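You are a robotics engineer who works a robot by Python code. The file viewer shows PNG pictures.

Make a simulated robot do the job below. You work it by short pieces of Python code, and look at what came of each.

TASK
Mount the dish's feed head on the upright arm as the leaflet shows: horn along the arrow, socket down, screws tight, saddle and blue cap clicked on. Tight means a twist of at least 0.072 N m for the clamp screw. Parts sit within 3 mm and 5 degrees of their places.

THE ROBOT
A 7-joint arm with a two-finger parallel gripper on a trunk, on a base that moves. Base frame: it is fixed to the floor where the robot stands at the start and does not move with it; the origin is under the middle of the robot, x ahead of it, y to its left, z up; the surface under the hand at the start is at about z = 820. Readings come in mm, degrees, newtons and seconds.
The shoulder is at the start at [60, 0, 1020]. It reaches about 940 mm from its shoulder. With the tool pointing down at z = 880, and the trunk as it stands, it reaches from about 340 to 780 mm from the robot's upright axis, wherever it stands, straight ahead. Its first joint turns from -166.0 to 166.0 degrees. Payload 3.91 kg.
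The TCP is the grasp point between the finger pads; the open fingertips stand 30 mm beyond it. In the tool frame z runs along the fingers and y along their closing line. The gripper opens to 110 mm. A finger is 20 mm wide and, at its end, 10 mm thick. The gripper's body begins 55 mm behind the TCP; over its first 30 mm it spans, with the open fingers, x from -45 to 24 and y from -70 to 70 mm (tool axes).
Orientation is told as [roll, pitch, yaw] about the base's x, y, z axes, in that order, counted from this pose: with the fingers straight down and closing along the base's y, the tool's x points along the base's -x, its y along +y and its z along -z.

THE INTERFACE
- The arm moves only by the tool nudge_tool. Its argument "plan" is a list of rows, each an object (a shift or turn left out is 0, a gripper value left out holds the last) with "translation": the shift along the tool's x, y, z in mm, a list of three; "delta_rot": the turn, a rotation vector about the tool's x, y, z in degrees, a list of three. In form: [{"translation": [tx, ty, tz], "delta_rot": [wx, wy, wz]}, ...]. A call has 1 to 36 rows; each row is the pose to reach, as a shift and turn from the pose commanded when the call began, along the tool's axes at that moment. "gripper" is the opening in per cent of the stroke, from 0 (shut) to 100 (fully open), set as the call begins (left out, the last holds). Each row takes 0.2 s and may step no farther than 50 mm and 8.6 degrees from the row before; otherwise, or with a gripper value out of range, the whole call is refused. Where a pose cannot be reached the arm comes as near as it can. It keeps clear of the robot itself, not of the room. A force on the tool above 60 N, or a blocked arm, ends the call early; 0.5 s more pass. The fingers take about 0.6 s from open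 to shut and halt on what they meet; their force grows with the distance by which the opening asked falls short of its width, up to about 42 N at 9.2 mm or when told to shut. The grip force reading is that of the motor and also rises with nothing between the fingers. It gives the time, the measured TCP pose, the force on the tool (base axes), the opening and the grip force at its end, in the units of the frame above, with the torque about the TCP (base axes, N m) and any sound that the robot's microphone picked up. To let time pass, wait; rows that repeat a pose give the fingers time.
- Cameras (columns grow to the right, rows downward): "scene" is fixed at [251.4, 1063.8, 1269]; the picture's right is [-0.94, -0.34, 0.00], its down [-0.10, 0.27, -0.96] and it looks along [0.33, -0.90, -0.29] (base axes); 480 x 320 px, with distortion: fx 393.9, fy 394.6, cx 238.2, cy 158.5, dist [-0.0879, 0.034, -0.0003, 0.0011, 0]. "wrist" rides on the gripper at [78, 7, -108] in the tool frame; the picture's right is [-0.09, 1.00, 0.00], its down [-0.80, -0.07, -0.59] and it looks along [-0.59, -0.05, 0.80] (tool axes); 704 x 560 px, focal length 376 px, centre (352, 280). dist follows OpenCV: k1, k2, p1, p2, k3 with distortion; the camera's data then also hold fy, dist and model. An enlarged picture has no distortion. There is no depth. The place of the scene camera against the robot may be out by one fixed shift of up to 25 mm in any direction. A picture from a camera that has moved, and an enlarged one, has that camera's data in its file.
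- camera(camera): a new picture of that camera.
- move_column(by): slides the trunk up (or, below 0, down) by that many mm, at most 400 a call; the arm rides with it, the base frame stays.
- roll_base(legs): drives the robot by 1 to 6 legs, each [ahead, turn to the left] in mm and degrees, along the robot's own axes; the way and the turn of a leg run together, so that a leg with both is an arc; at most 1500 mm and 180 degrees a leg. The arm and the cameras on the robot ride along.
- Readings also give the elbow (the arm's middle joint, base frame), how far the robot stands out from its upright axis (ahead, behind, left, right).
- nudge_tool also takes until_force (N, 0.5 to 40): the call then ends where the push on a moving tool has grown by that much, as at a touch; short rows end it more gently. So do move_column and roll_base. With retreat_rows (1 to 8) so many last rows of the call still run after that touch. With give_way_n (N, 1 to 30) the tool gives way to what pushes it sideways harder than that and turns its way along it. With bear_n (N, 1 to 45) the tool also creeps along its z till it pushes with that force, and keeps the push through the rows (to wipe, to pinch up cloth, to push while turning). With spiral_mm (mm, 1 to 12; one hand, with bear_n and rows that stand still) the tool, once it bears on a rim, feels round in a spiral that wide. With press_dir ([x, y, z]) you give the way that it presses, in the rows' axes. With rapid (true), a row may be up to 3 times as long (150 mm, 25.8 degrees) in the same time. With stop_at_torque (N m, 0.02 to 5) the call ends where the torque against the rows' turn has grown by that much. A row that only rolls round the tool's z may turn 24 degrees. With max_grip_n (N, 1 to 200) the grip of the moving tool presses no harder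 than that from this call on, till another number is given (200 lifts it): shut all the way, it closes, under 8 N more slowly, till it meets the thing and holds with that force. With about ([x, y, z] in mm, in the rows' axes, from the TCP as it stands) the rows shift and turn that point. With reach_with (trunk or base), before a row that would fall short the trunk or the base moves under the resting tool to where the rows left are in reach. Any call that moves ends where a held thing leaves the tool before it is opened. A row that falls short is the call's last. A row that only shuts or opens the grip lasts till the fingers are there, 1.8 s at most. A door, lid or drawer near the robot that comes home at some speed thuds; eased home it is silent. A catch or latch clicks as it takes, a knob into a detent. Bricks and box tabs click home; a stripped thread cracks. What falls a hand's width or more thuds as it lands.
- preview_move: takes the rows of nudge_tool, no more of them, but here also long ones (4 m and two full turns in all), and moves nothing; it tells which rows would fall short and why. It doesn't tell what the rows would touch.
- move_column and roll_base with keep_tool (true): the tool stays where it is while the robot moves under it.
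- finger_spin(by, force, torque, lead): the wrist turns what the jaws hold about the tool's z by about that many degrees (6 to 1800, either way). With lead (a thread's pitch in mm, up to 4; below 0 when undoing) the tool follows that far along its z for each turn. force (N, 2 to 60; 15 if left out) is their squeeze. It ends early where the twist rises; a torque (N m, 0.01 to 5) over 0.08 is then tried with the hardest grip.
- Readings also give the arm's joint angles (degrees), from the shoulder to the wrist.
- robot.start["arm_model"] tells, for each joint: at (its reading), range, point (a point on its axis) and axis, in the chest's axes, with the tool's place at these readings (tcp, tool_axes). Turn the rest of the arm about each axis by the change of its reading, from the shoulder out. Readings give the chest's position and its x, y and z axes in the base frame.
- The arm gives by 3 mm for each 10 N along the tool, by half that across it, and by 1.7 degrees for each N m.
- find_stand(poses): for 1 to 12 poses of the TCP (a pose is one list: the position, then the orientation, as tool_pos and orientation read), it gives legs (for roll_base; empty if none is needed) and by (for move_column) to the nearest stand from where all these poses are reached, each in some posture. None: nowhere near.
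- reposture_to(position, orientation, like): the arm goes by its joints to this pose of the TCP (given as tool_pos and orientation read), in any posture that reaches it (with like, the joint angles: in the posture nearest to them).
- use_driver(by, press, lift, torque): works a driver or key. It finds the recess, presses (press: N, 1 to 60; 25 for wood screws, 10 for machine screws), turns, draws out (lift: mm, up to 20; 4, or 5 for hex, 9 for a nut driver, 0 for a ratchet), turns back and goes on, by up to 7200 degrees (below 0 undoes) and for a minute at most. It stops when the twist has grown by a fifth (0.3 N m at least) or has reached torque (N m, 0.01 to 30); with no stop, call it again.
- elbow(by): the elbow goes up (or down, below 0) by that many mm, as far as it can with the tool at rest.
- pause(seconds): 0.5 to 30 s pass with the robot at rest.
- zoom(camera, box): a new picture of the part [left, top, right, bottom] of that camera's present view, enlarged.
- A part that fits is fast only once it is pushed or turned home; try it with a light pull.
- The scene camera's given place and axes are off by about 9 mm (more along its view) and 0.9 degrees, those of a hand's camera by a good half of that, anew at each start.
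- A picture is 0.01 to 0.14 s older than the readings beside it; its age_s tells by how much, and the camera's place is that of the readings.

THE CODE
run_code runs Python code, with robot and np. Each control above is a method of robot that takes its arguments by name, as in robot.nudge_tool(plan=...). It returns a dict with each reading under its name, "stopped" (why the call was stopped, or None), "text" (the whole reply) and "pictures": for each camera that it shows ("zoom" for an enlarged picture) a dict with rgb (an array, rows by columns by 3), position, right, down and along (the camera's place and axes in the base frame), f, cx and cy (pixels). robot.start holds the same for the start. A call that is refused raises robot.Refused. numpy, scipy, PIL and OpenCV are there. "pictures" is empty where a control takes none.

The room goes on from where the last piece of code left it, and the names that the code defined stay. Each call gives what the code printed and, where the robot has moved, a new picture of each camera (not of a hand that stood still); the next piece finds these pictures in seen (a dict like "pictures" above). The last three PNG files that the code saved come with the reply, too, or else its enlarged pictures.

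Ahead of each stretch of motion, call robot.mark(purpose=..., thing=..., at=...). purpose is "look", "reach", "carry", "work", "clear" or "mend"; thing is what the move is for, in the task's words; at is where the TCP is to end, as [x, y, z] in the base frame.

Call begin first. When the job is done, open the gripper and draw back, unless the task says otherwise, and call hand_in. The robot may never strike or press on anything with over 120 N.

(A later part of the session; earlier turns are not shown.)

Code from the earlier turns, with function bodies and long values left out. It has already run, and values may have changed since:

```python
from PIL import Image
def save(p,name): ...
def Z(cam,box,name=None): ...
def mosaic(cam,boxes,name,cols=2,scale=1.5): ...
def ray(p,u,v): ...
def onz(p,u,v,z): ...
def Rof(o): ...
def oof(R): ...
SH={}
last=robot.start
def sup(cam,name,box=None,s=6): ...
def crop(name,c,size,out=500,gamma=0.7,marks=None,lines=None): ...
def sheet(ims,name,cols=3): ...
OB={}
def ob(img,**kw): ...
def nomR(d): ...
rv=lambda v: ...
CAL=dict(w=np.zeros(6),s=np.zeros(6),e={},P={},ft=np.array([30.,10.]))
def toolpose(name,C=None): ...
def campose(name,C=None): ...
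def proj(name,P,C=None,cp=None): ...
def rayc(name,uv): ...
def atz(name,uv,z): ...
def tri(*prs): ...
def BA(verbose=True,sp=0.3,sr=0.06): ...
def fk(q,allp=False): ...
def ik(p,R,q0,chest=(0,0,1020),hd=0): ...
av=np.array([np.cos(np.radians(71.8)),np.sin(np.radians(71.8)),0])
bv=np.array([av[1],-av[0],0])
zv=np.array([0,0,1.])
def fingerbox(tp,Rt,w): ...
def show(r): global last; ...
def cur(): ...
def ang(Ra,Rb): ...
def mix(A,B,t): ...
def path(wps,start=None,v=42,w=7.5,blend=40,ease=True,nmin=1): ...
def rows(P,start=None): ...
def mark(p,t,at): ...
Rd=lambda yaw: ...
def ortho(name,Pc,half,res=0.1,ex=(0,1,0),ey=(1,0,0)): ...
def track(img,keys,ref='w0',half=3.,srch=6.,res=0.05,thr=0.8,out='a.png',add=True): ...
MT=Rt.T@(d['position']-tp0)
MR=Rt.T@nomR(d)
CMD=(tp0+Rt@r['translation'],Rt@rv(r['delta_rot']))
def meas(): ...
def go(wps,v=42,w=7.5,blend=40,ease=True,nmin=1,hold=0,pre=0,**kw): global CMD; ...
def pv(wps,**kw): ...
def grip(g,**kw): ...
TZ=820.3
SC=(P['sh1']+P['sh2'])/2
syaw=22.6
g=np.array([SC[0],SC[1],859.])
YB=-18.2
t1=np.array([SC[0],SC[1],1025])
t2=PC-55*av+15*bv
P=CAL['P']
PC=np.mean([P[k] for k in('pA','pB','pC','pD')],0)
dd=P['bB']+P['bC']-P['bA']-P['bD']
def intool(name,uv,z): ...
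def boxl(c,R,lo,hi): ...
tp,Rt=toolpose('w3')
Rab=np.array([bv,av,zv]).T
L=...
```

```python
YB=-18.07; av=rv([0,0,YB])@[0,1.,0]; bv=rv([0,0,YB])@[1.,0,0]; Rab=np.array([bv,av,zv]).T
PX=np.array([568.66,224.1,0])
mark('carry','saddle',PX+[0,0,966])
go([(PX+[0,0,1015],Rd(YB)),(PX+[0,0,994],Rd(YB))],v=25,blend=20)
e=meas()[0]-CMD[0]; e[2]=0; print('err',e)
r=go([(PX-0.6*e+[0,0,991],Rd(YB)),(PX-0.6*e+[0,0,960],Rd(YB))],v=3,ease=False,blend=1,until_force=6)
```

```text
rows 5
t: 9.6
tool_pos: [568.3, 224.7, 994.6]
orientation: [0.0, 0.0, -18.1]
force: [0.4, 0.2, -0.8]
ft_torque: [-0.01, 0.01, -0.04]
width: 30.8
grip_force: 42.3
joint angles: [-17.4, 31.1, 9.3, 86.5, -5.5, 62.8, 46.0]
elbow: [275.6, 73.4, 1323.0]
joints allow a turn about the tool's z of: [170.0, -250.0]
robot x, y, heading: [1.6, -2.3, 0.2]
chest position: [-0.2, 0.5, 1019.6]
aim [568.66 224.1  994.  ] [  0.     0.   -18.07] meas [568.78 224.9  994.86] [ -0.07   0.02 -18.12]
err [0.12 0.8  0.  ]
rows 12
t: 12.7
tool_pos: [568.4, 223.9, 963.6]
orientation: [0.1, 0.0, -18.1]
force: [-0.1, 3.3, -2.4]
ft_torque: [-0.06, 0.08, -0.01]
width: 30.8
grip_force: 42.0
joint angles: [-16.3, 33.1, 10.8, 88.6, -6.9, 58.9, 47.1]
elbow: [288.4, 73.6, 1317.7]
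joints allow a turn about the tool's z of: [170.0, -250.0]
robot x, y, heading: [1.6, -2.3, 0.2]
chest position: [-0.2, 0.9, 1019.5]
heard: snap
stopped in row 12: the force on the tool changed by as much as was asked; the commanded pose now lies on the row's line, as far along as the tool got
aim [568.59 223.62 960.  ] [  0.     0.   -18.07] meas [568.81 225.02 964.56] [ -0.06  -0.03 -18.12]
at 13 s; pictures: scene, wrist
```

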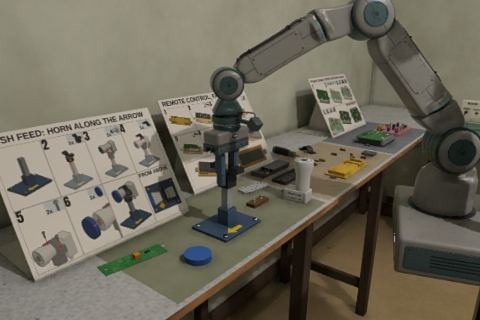

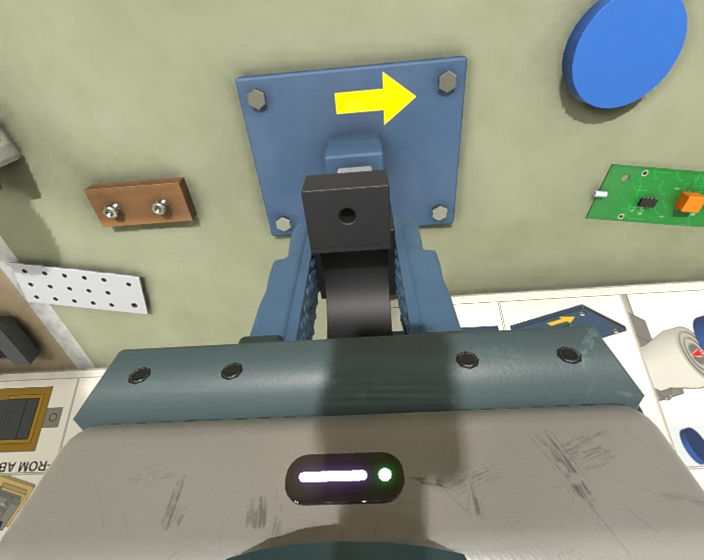

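```python
sup('wrist','w4',[0,0,704,380])
mark('work','saddle',PX+[0,0,963])
c0=CMD
r=go([(CMD[0]+[0,0,-4.5],CMD[1])],v=2.3,ease=False)
r=go([(CMD[0]+[0,0,6.3],CMD[1])],v=3.2,ease=False)
```

```text
rows 2
t: 13.2
tool_pos: [568.4, 223.9, 963.6]
orientation: [0.1, -0.1, -18.1]
force: [1.7, 2.7, 6.9]
ft_torque: [-0.14, 0.23, 0.02]
width: 30.8
grip_force: 42.0
joint angles: [-16.3, 33.2, 10.8, 88.6, -6.9, 58.9, 47.1]
elbow: [288.4, 73.6, 1317.7]
joints allow a turn about the tool's z of: [170.0, -250.0]
robot x, y, heading: [1.6, -2.3, 0.2]
chest position: [-0.4, 0.7, 1019.8]
aim [568.81 225.02 960.06] [ -0.06  -0.03 -18.12] meas [568.85 225.03 964.59] [ -0.05  -0.08 -18.13]
rows 2
t: 13.8
tool_pos: [568.4, 223.9, 963.6]
orientation: [0.1, 0.0, -18.1]
force: [1.2, 3.7, -3.6]
ft_torque: [-0.09, 0.13, 0.01]
width: 30.8
grip_force: 41.8
joint angles: [-16.3, 33.0, 10.8, 88.7, -6.9, 58.9, 47.1]
elbow: [288.4, 73.6, 1317.7]
joints allow a turn about the tool's z of: [170.0, -250.0]
robot x, y, heading: [1.6, -2.3, 0.2]
chest position: [1.0, 0.9, 1019.4]
aim [568.81 225.02 966.36] [ -0.06  -0.03 -18.12] meas [568.84 225.03 964.58] [ -0.05  -0.04 -18.13]
at 14 s; pictures: scene, wrist, 286_zoom.png, 287_zoom.png, 288_zoom.png
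```

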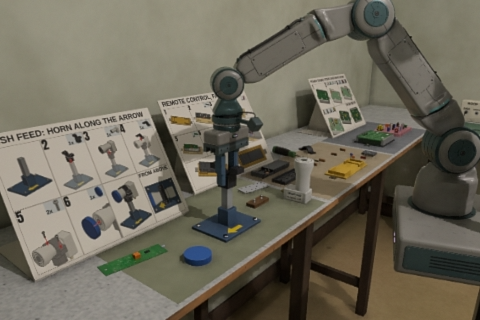

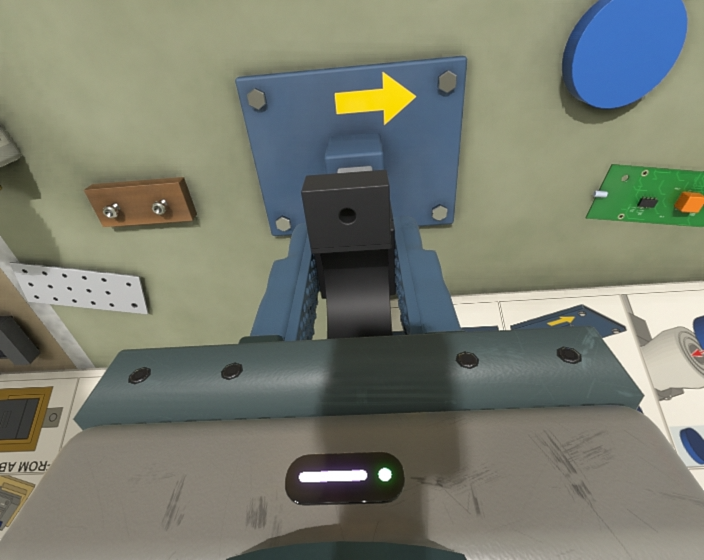

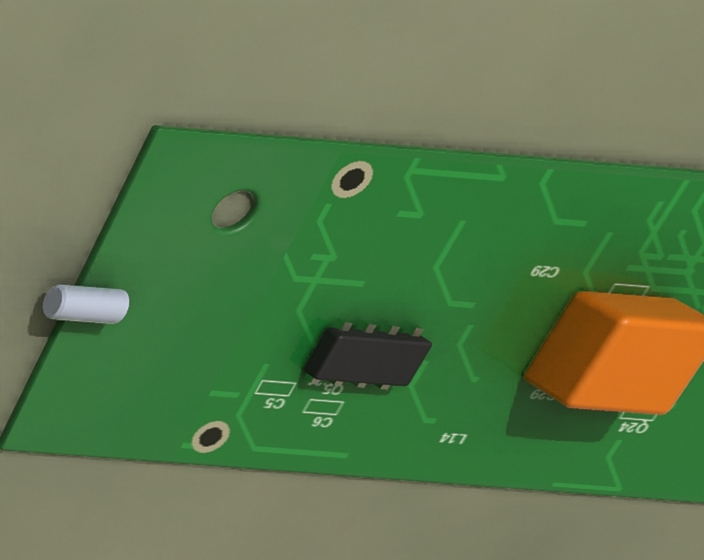

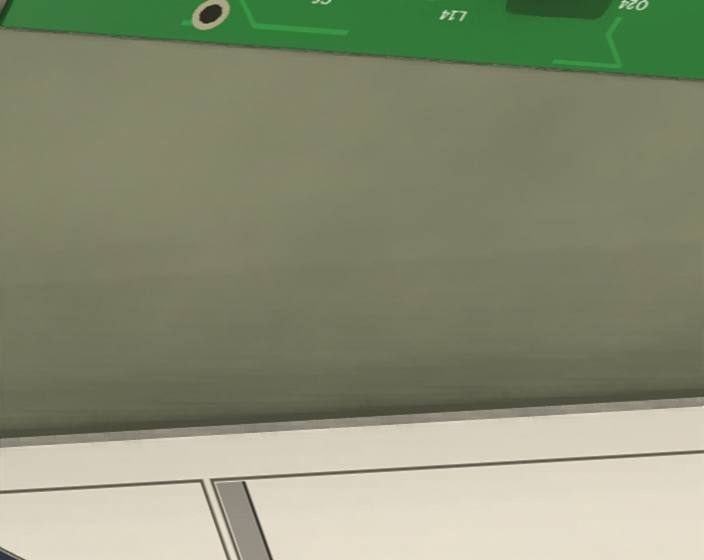

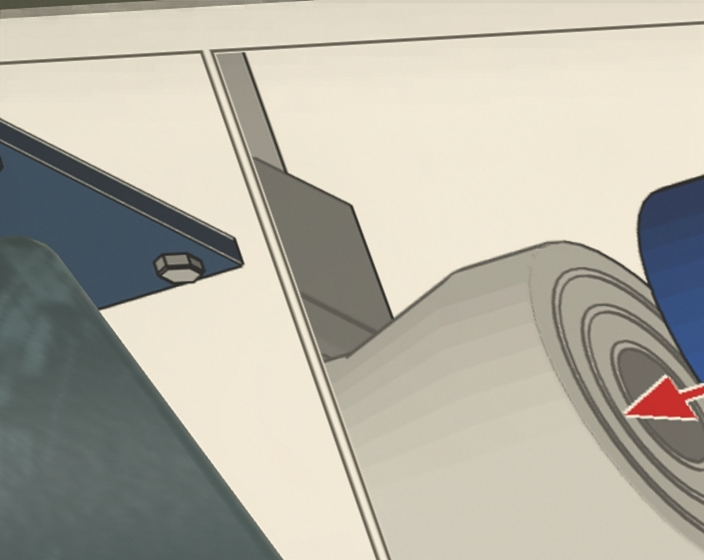

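```python
track('w4',['bB','bC','aT','aW1','aW2','aE1','aE2','k2','k3','k4','k5','k6'],ref='w3',half=4,srch=3,out='c.png')
BA(['m1','horn','sc1','sc2'],sp=0.4,sr=0.08); P=CAL['P']
def circ(c,R,r,n=48): return [c+R@np.array([r*np.cos(t),r*np.sin(t),0]) for t in np.linspace(0,2*np.pi,n+1)]
# head frame: x = socket dir, z = horn dir, origin at the neck's middle
def headl(c,R,x0=-22,x1=54):
    L=boxl(c,R,(x0,-22,-57.5),(x1,22,-22.5))
    for z,r in((-22.5,20),(22.5,20),(47.5,27.2),(64,27.2)): L.append(circ(c+R@[0,0,z],R,r))
    return L
HC=P['horn']-[0,0,64]; 
print(atz('w0',(2613,590),TZ+1),atz('w0',(2538,895),TZ+1)); dd=atz('w0',(2538,895),TZ+1)-atz('w0',(2613,590),TZ+1); hy=np.degrees(np.arctan2(dd[1],dd[0])); print(hy)
L=headl(HC,rv([0,0,hy]))
sheet([crop(n,proj(n,HC+[10,0,-15]),s,750,1,lines=[proj(n,l) for l in L]) for n,s in(('w0',560),('s0',340),('w1',1400),('w3',1200))],'a.png',2)
```

```text
bB 0.83 [0.  1.1] [2682.96  488.16]
bC 0.58 [0.15 1.4 ] [2640.75 1278.89]
aT 1.0 [0.15 0.95] [2496.38  576.95]
aW1 1.0 [0.2  0.95] [2296.57  430.74]
aW2 1.0 [0.2  0.95] [2303.83  750.86]
aE1 1.0 [0.25 1.  ] [2006.86  557.4 ]
aE2 1.0 [0.25 1.  ] [2017.19  683.17]
k2 1.0 [0.85 1.8 ] [ 219.15 1782.3 ]
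k3 0.99 [0.65 1.6 ] [ 771.66 1706.42]
k4 0.97 [0.6 1.8] [ 807.25 1832.23]
k5 1.0 [0.65 1.75] [ 670.63 1830.08]
k6 1.0 [0.8 1.7] [ 417.57 1732.02]
cost 49.7 n 156 
w [ 6.35 -0.47 -9.66  0.46  0.41 -0.39] [0.29 0.25 0.42 0.07 0.1  0.06] 
s [ -8.72 -16.03  -6.3   -0.1    0.46   0.17] [1.35 1.3  1.83 0.09 0.08 0.07] [29.16  9.61]
w0 [ 0.35  0.26 -0.22 -0.01  0.08 -0.03]
w1 [-0.23  0.85  0.    0.14  0.09  0.1 ]
w2 [ 0.25 -0.61 -0.45 -0.05 -0.02 -0.  ]
w3 [-0.2   0.01  0.67 -0.06 -0.09 -0.01]
w4 [-0.14 -0.39  0.1  -0.05  0.01 -0.11]
m1 [351.9  -30.03 820.01] [0.32 0.37 0.49]
horn [426.97  -0.09 941.8 ] [0.3  0.33 0.5 ]
sc1 [532.79  49.52 839.79] [0.37 0.39 0.56]
sc2 [543.92  83.71 839.78] [0.38 0.39 0.56]
[403.13 -16.71 821.3 ] [467.3  -30.97 821.3 ]
-12.524466585656853
at 14 s; pictures: c.png, a.png
```

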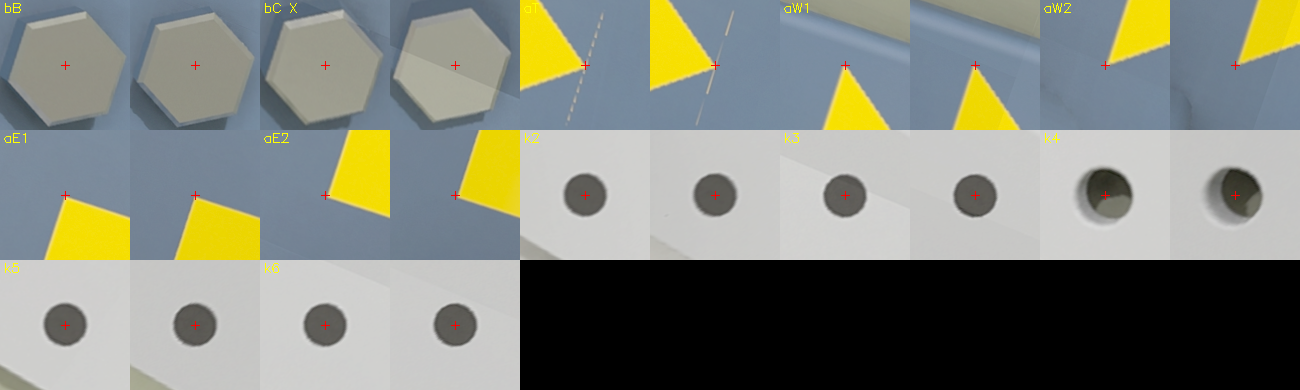

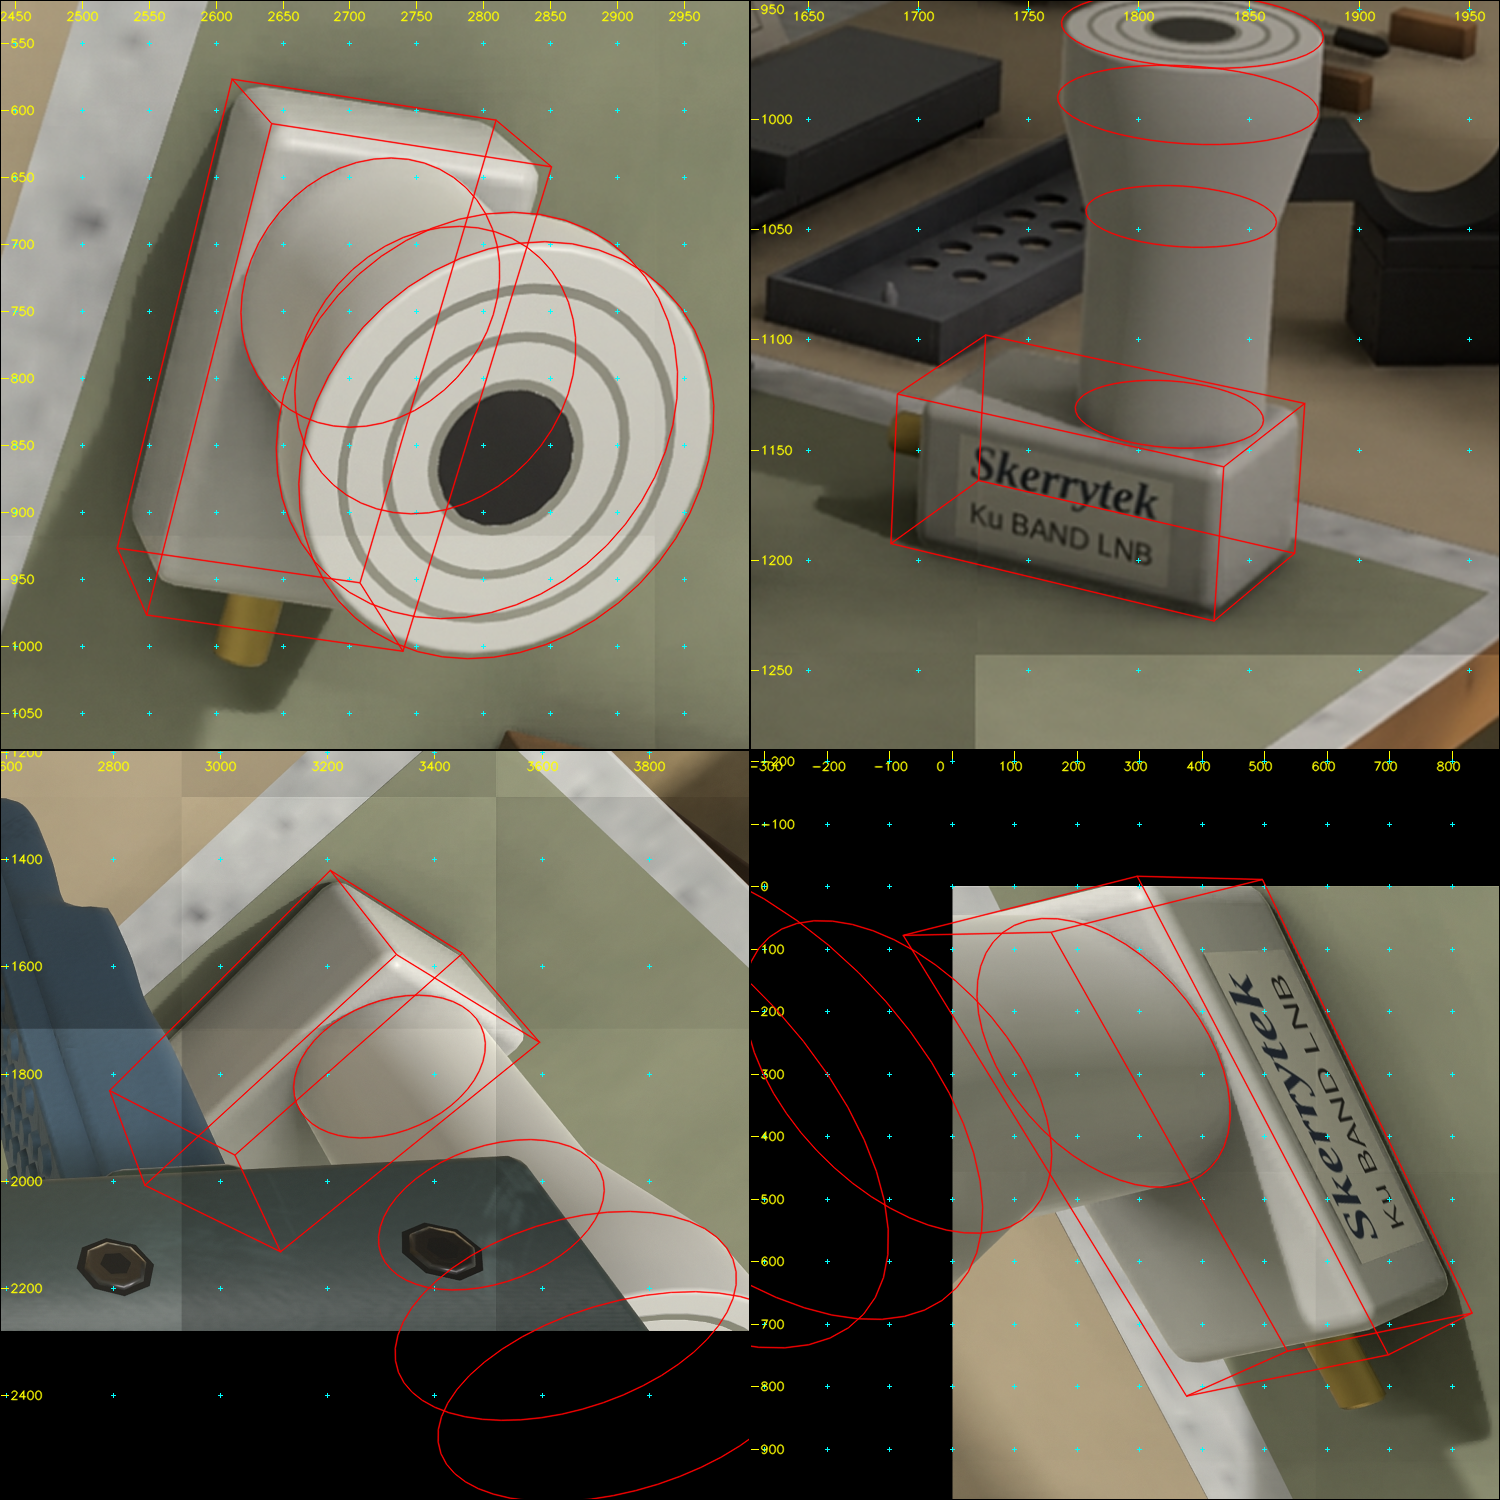

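```python
TZ=820.1
def handboxes(w):
    B=[((-45,-70,-90),(24,70,-55)),((-36,-45,-160),(36,45,-90)),((30,-16,-140),(105,28,-95)),((-50,-65,-255),(50,65,-160))]
    for sg in(-1,1):
        for t,z0,z1 in((10,3,30),(16,-55,3)):
            y=sorted([sg*w/2,sg*(w/2+t)]); B.append(((-10,y[0],z0),(10,y[1],z1)))
    return [(np.array(a,float),np.array(b,float)) for a,b in B]
def clear(poses,pts,w):
    out=[]
    for p,R in poses:
        q=(pts-p)@R; out.append([np.linalg.norm(np.maximum(np.maximum(lo-q,q-hi),0),axis=1).min() for lo,hi in handboxes(w)])
    return np.array(out).min(0)
def boxp(c,R,lo,hi,st=4):
    g=np.stack(np.meshgrid(*[np.linspace(a,b,max(2,int((b-a)/st)+1)) for a,b in zip(lo,hi)]),-1).reshape(-1,3); return c+g@R.T
def headp(c,R):
    L=[boxp(c,R,(-22,-22,-57.5),(50,22,-22.5)),boxp(c,R,(50,-5,-45),(62,5,-30))]
    for z in np.arange(-22,65,3.): L.append(np.array(circ(c+R@[0,0,z],R,np.interp(z,[22.5,47.5],[20,27.2]))))
    return np.vstack(L)
SZ=964.5+13.3   # saddle top
standp=np.vstack([boxp(PX+[0,0,SZ],Rab,(-42,-13,-12),(-20,13,0)),boxp(PX+[0,0,SZ],Rab,(20,-13,-12),(42,13,0)),boxp(PX+[0,0,SZ],Rab,(-15.5,-15.5,-160),(15.5,15.5,-20))])
HC=np.array([426.97,-0.09,877.7]); RH0=rv([0,0,-12.5]); RH1=np.array([-zv,-bv,av]).T; print(np.linalg.det(RH1))
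th=np.radians(52); dH=np.array([np.sin(th),0,-np.cos(th)]); GR=np.array([[-np.cos(th),0,-np.sin(th)],[0,1,0],dH]).T
GT=np.array([8,0,-43.])-30*dH
gp=(HC+RH0@GT,RH0@GR); print(gp[0],oof(gp[1]),'lowest tip',(gp[0]+gp[1]@[10,0,30])[2])
HC1=PX+[0,0,SZ+1]; fp=(HC1+RH1@GT,RH1@GR); print(fp[0],oof(fp[1]))
pre=(gp[0]-gp[1][:,2]*60,gp[1])
wps=[(CMD[0]+[0,0,75],CMD[1]),(np.array([395,50,1020.]),mix(CMD,gp,.8)[1]),pre]
Pth=path(wps+[gp],CMD,v=5,w=2)
print(clear(Pth,headp(HC,RH0),70),clear(Pth,standp,70),clear([fp],standp,60))
for cz in (800,760,720,680):
    print(cz,ik(*gp,np.array([0,-10,0,135,0,10,0.]),(0,0,cz)),ik(*pre,np.array([0,-10,0,135,0,10,0.]),(0,0,cz)))
for cz in (900,1020,1100): print(cz,ik(*fp,np.array([-20,30,0,80,0,70,100.]),(0,0,cz)))
pv(wps+[gp])
print(robot.find_stand(poses=[list(map(float,list(p)+list(oof(R)))) for p,R in (gp,pre,fp,(fp[0]+[0,0,60],fp[1]))])['text'])
```

```text
0.9999999999999998
[411.7    3.3  853.17] [  0.  -52.  -12.5] lowest tip 826.8198924639328
[561.05 200.78 994.44] [ 0.   38.   71.93]
[ 4.76 37.2  88.87 98.24  1.8  13.   13.   13.  ] [ 45.53  80.53  85.52 150.52  18.58  20.06  20.39  21.76] [ 45.01  80.1  109.98 150.01   9.33   9.81   9.33   9.81]
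800 (array([ 33.77, -25.69,  34.41, 147.  ,   7.46,   5.66,  10.06]), np.float64(10.718698177486205)) (array([ 22.52, -36.92,  24.35, 147.  ,   3.93,  18.33,  13.53]), np.float64(11.11809259148393))
760 (array([ 26.05, -28.76,  26.15, 144.61,   0.1 ,  10.66,  15.49]), np.float64(0.015373883520930135)) (array([ 17.54, -39.  ,  19.29, 143.84,  -1.22,  22.69,  16.79]), np.float64(0.009001977712513763))
720 (array([ 21.22, -30.36,  21.05, 139.27,  -3.28,  18.43,  17.27]), np.float64(0.011659249989446696)) (array([ 15.42, -39.5 ,  16.62, 137.78,  -2.68,  29.65,  16.75]), np.float64(0.007735090142797393))
680 (array([ 17.76, -31.18,  17.51, 133.49,  -4.94,  25.6 ,  17.57]), np.float64(0.009402233697630477)) (array([ 13.93, -39.25,  14.71, 131.37,  -3.61,  36.07,  16.39]), np.float64(0.007155733838421598))
900 (array([-21.89,  41.58,  18.11,  56.79, -34.67, 114.12, -38.46]), np.float64(0.02435445700427772))
1020 (array([-19.83,  45.84,  19.63,  69.63, -34.57,  99.9 , -29.76]), np.float64(0.01791356444383277))
1100 (array([-19.84,  51.25,  19.06,  73.42, -35.65,  91.99, -25.52]), np.float64(0.01659416413993349))
14 would fall short: row 9, 10, 11, 12, 13, 14 (row 9: joint 4 at its end (1 is at the shoulder); short by 35.0 mm and 5.0 degrees; the last pose is in reach with the trunk moved by -400.0 mm; with reach_with the robot looks for a place from which the rows are in reach)
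legs: [[0.0, -90.0], [-300.0, 0.0], [0.0, 90.0]]
by: 0.0
at 14 s; pictures: scene, wrist
```

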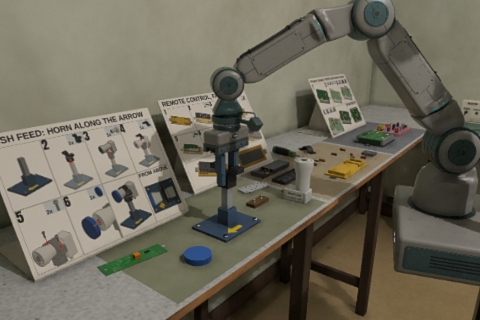

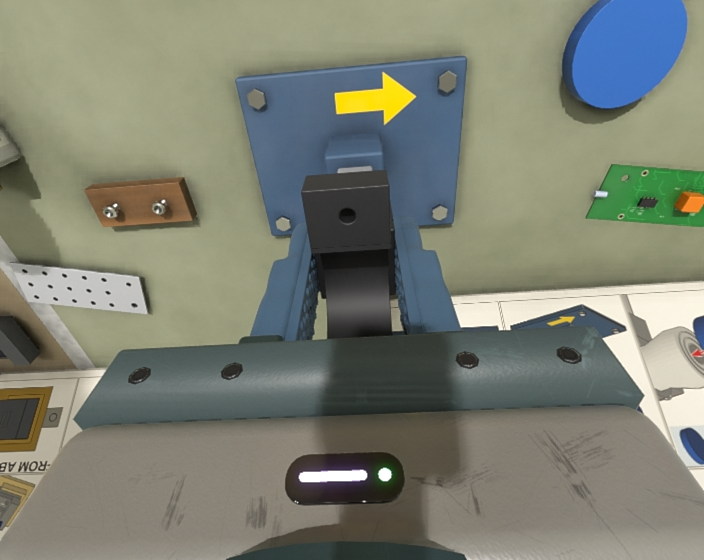

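```python
th=np.radians(56); dH=np.array([np.sin(th),0,-np.cos(th)]); GR=np.array([[-np.cos(th),0,-np.sin(th)],[0,1,0],dH]).T
GT=np.array([4,0,-43.])-30*dH
gp=(HC+RH0@GT,RH0@GR); print(gp[0],oof(gp[1]),'lowest tip',(gp[0]+gp[1]@[10,0,30])[2],'cam',gp[0]+gp[1]@[105,0,-95],(gp[0]+gp[1]@[105,0,-95])@bv)
fp=(HC1+RH1@GT,RH1@GR)
pre=(gp[0]-gp[1][:,2]*60,gp[1])
wps=[(CMD[0]+[0,0,85],CMD[1]),(np.array([365,25,1015.]),mix(CMD,gp,.85)[1]),pre]
Pth=path(wps+[gp],CMD,v=5,w=2)
print(clear([gp],headp(HC,RH0),80),clear(Pth,headp(HC,RH0),80),clear(Pth,standp,80),clear([fp],standp,60),clear([gp],headp(HC,RH0),45))
for cz in (720,680,640):
    print(cz,ik(*gp,np.array([0,-10,0,135,0,10,0.]),(0,0,cz)),ik(*pre,np.array([0,-10,0,135,0,10,0.]),(0,0,cz)))
q=np.array(last['joint angles']); q2=q.copy()
for p,R in path(wps,CMD):
    q,e=ik(p,R,q); q2,e2=ik(p,R,q2,(0,0,680)); print(p,oof(R),q.round(),round(e,1),q2.round(),round(e2,1))
```

```text
[406.59   4.43 851.48] [ -0.  -56.  -12.5] lowest tip 826.4096242744496 cam [272.38  34.18 817.55] 248.34171426887258
[ 15.15  48.16  96.41 107.23  18.    18.    18.    18.  ] [ 15.15  48.16  96.41 107.23  18.    18.    18.    18.  ] [ 45.53  80.52  85.52 150.52  23.58  24.76  25.39  26.5 ] [ 51.2   86.64 117.42 156.2   13.19  15.29  13.19  15.29] [ 15.15  48.16  96.41 107.23   0.5    0.5    0.5    0.5 ]
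720 (array([ 23.65, -32.91,  23.08, 142.42,  -0.25,  13.28,  15.17]), np.float64(0.012442863337348247)) (array([ 16.96, -42.77,  18.01, 141.46,  -1.21,  24.91,  16.12]), np.float64(0.008190432994188045))
680 (array([ 20.17, -33.81,  19.31, 136.68,  -3.  ,  20.55,  16.36]), np.float64(0.01003614057838217)) (array([ 15.37, -42.54,  15.86, 135.11,  -2.59,  31.35,  16.02]), np.float64(0.007327081435730236))
640 (array([ 17.53, -33.96,  16.59, 130.54,  -4.59,  27.31,  16.62]), np.float64(0.008590509890092341)) (array([ 14.19, -41.65,  14.29, 128.42,  -3.54,  37.38,  15.7 ]), np.float64(0.007014775579561811))
[568.81 225.02 981.92] [ -0.06  -0.03 -18.12] [-16.  32.  11.  87.  -7.  61.  47.] 0.0 [-24.  34.   0.  27.  -0. 115.  42.] 21.3
[ 568.78  224.99 1013.04] [ -0.06  -0.04 -18.12] [-16.  30.  11.  85.  -6.  65.  47.] 0.0 [-24.  33.  -0.  25.   0. 115.  42.] 38.2
[ 556.06  212.51 1044.73] [  0.08  -3.   -17.85] [-16.  25.  11.  88.  -7.  65.  47.] 0.0 [-25.  30.  -4.  25.   0. 115.  40.] 42.5
[ 528.58  185.54 1044.18] [  0.34  -9.42 -17.28] [-16.  17.  10. 100. -11.  56.  48.] 0.0 [-29.  26. -12.  29.  -0. 115.  35.] 13.0
[ 501.04  158.51 1039.27] [  0.54 -15.84 -16.73] [-16.  10.   9. 111. -16.  47.  51.] 0.0 [-32.  15. -12.  47.  -6. 105.  35.] 0.0
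[ 473.5   131.48 1034.36] [  0.69 -22.27 -16.18] [-16.   4.   8. 122. -23.  39.  56.] 0.0 [-34.   3. -11.  64. -13.  94.  36.] 0.0
[ 445.96  104.45 1029.44] [  0.77 -28.7  -15.61] [-16.  -2.   8. 132. -33.  32.  65.] 0.0 [-34.  -6.  -9.  77. -19.  86.  38.] 0.0
[ 418.41   77.42 1024.53] [  0.77 -35.14 -15.02] [-12.  -8.  11. 141. -47.  26.  77.] 0.0 [-34. -15.  -7.  88. -24.  79.  40.] 0.0
[ 390.88   50.4  1019.53] [  0.69 -41.57 -14.37] [ -5. -14.  15. 147. -57.  22.  84.] 13.2 [-33. -23.  -6.  98. -29.  73.  41.] 0.0
[368.06  27.64 999.94] [  0.51 -47.71 -13.67] [  6. -14.  24. 147. -55.  22.  82.] 54.5 [-31. -31.  -5. 108. -34.  66.  44.] 0.0
[362.18  21.04 962.5 ] [  0.35 -51.   -13.25] [ 21.  -6.  42. 147. -73.  24. 103.] 81.6 [-30. -35.  -4. 118. -37.  58.  48.] 0.0
[360.11  18.12 923.76] [  0.19 -53.5  -12.89] [ 23.  10.  51. 147. -94.  41. 127.] 99.9 [-28. -37.  -3. 127. -41.  51.  52.] 0.0
[358.72  16.17 897.94] [  0.07 -55.17 -12.63] [  19.   25.   52.  147. -103.   58.  139.] 108.3 [-26. -39.  -2. 132. -44.  46.  56.] 0.0
[358.03  15.19 885.03] [ -0.  -56.  -12.5] [  18.   34.   53.  147. -107.   69.  144.] 111.1 [-25. -39.  -1. 135. -46.  44.  58.] 0.0
at 14 s; pictures: none, as the robot has not moved
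```

```python
mark('clear','saddle',CMD[0]+[0,0,80])
grip(73)
mark('reach','feed head',gp[0])
mid=(np.array([435,92,1027.]),mix(CMD,gp,.55)[1])
go([(CMD[0]+[0,0,85],CMD[1]),mid])
sup('wrist','w5',[0,0,704,380])
show(robot.move_column(by=-320,keep_tool=True))
m=meas(); print(m[0],oof(m[1]))
pv([(np.array([365,25,1010.]),mix(CMD,gp,.7)[1]),pre,gp])
save(robot.camera(camera='scene')['pictures']['scene'],'a.png')
```

```text
t: 15.4
tool_pos: [568.5, 223.8, 963.4]
orientation: [0.0, 0.0, -18.1]
force: [-0.8, 0.0, 0.2]
mean force: [0.7, 0.69, -0.38]
ft_torque: [-0.01, -0.01, 0.03]
width: 80.7
grip_force: 0.0
joint angles: [-16.5, 33.2, 10.7, 88.5, -6.9, 59.0, 47.2]
elbow: [288.4, 73.6, 1317.7]
joints allow a turn about the tool's z of: [170.0, -250.0]
robot x, y, heading: [1.6, -2.3, 0.2]
chest position: [0.5, 0.5, 1019.6]
rows 8
t: 17.5
tool_pos: [435.6, 88.8, 1028.7]
orientation: [1.1, -30.7, -15.2]
force: [0.3, -0.4, -0.2]
ft_torque: [-0.02, -0.01, -0.03]
width: 80.7
grip_force: 0.0
joint angles: [-16.3, -5.0, 5.8, 135.4, -36.8, 28.7, 66.6]
elbow: [62.4, 5.6, 1402.7]
joints allow a turn about the tool's z of: [110.0, -240.0]
robot x, y, heading: [1.6, -2.3, 0.2]
chest position: [0.6, 0.4, 1019.6]
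aim [ 435.   92. 1027.] [  0.78 -30.81 -15.42] meas [ 435.02   89.75 1028.44] [  1.02 -30.76 -15.25]
t: 22.6
tool_pos: [435.2, 89.3, 1029.7]
orientation: [1.0, -30.7, -15.2]
force: [-0.7, 0.1, 0.5]
ft_torque: [0.01, -0.02, 0.03]
width: 80.7
grip_force: 0.1
joint angles: [-19.8, -10.7, 2.1, 86.3, -17.0, 79.0, 36.4]
elbow: [29.1, -8.5, 1081.7]
robot x, y, heading: [1.6, -2.3, 0.2]
chest position: [-0.6, -0.8, 701.1]
[ 435.58   89.27 1029.79] [  0.95 -30.76 -15.25]
9 every row is in reach
at 23 s; pictures: scene, wrist, a.png
```

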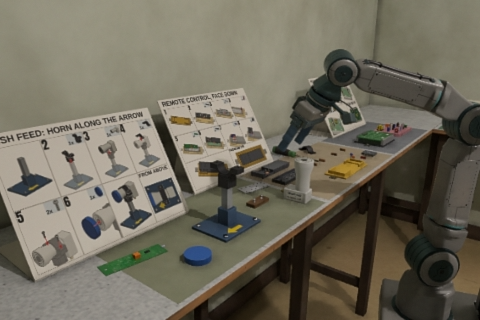

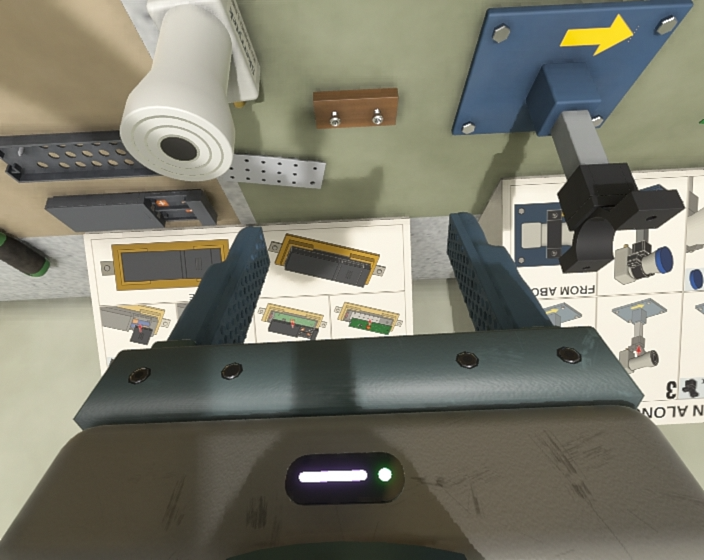

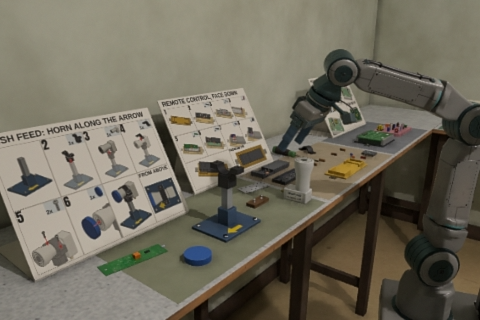

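```python
sup('scene','s5',[190,140,330,260])
CMD=meas()
near=(gp[0]-gp[1][:,2]*35,gp[1])
wps=[(np.array([365,25,1005.]),mix(CMD,gp,.7)[1]),(gp[0]-gp[1][:,2]*70,gp[1]),near]
print(clear(path(wps,CMD,v=5,w=2),headp(HC,RH0),80))
go(wps)
sup('wrist','w6',[0,0,704,380])
L=headl(HC,RH0,x1=50)
sheet([crop('w6',(2112,1100),2200,1100,1,lines=[proj('w6',l) for l in L])],'a.png',1)
track('w5',['aT','aW1','aW2','aE1','aE2','k3','k4','k5','k6'],ref='w3',half=4,srch=4,out='b.png')
track('w6',['aT','aW1','aW2','aE1','aE2'],ref='w3',half=4,srch=4,out='c.png')
```

```text
[ 43.12  78.03 121.06 141.78  18.11  34.12  18.11  34.12]
rows 8
t: 25.5
tool_pos: [378.3, 9.8, 867.8]
orientation: [-0.2, -56.0, -12.4]
force: [-0.5, -0.2, 0.2]
ft_torque: [-0.02, 0.01, 0.02]
width: 80.7
grip_force: 0.0
joint angles: [-44.3, -37.4, -14.3, 139.5, -64.2, 47.9, 75.4]
elbow: [-78.6, -147.3, 1023.4]
joints allow a turn about the tool's z of: [10.0, -260.0]
robot x, y, heading: [1.6, -2.3, 0.2]
chest position: [1.0, -0.5, 699.2]
aim [378.27  10.71 871.05] [ -0.  -56.  -12.5] meas [377.75  10.61 868.09] [ -0.26 -56.03 -12.41]
aT 0.96 [-0.15  0.55] [3803.2   206.63]
aW1 0.96 [-0.25  0.5 ] [3716.29   83.92]
aW2 0.95 [-0.15  0.5 ] [3560.6   336.22]
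aE1 0.99 [-0.1   0.45] [3411.72  178.09]
aE2 0.99 [-0.1   0.45] [3359.12  277.61]
k3 0.99 [0.1 0.3] [1890.25 1012.22]
k4 0.97 [0.2 0.3] [1875.71 1098.73]
k5 0.98 [0.2  0.25] [1763.45 1098.03]
k6 1.0 [0.2  0.15] [1580.27 1030.57]
at 26 s; pictures: scene, wrist, a.png, b.png
```

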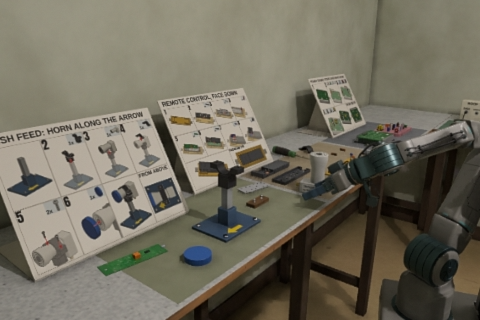

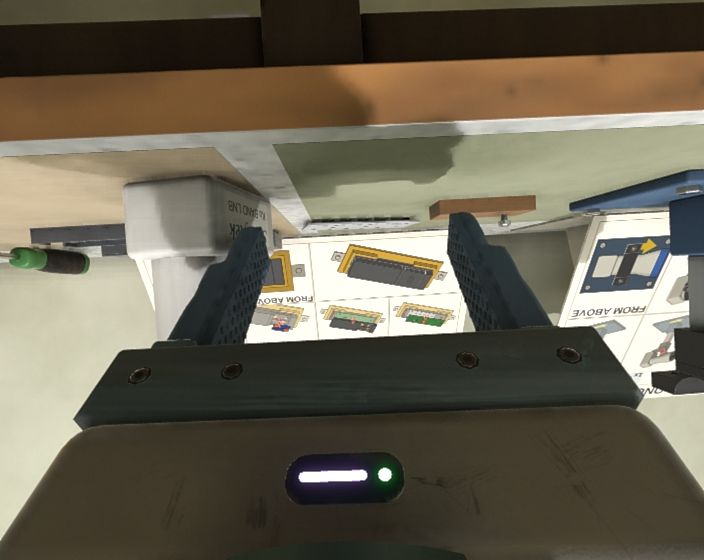

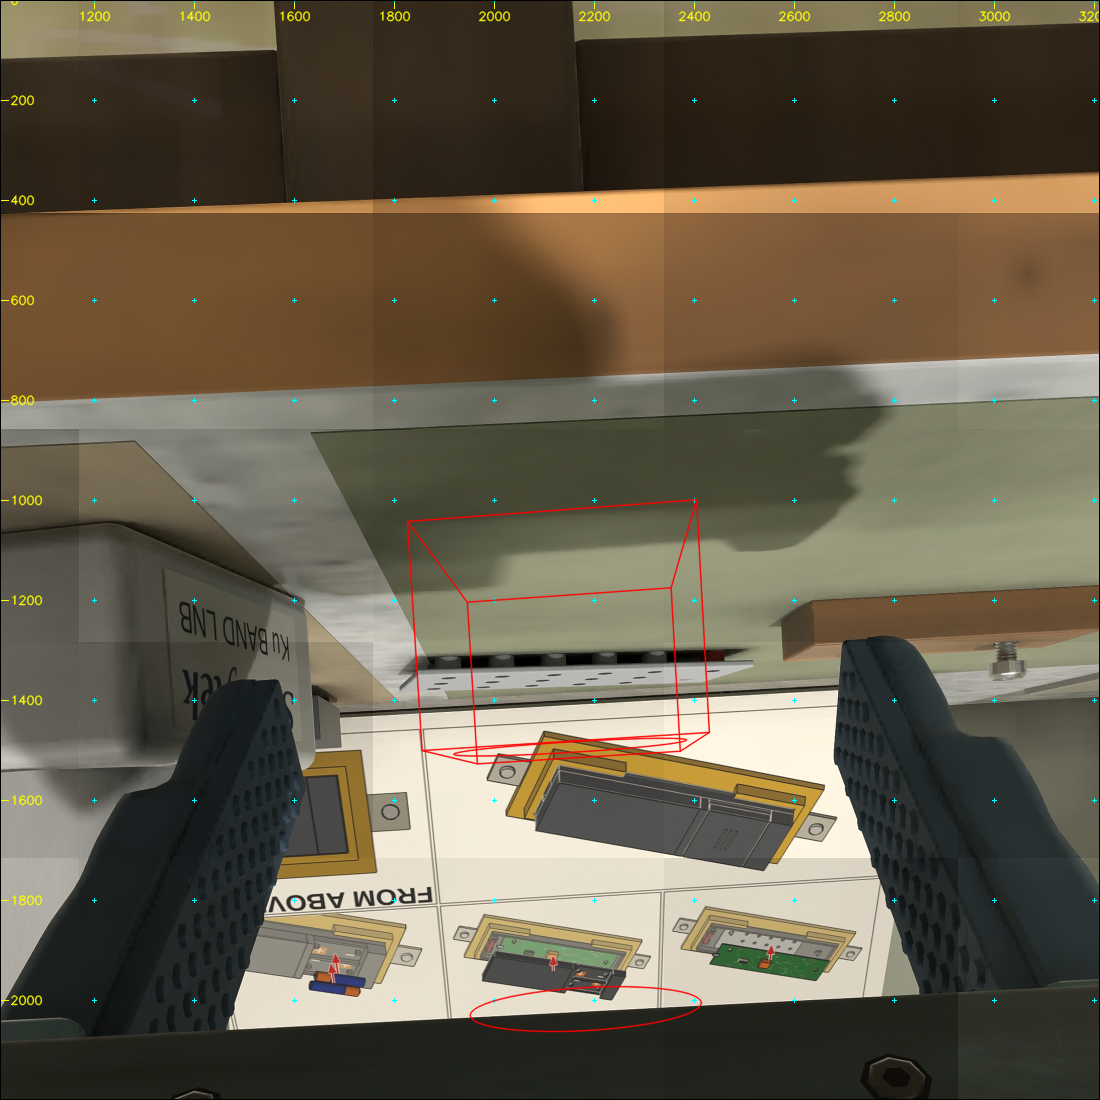

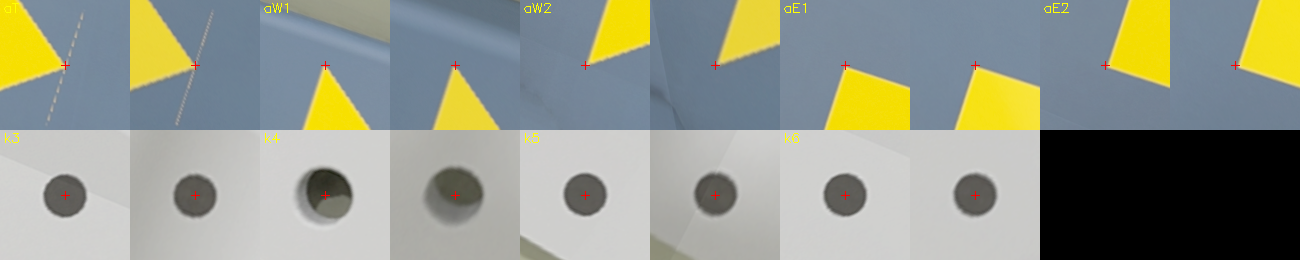

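```python
sup('scene','s6',[170,120,400,280]); SH['s6']['same']='w6'
ob('w6',m1=(1282,882),m2=(1632,866))
L=headl(HC,RH0,x1=50)
sheet([crop('s5',(1830,1070),400,750,.8,lines=[proj('s5',l) for l in L]),crop('s6',(1880,1040),400,750,.8,lines=[proj('s6',l) for l in L])],'a.png',2)
sheet([crop('w6',(1200,1450),1300,1100,.7,marks=[proj('w6',P['m1']),proj('w6',P['m2'])])],'b.png',1)
Image.fromarray(SH['s6']['rgb'][700:1700,1000:2450]).save('c.png')
```

```text
at 26 s; pictures: a.png, b.png, c.png
```

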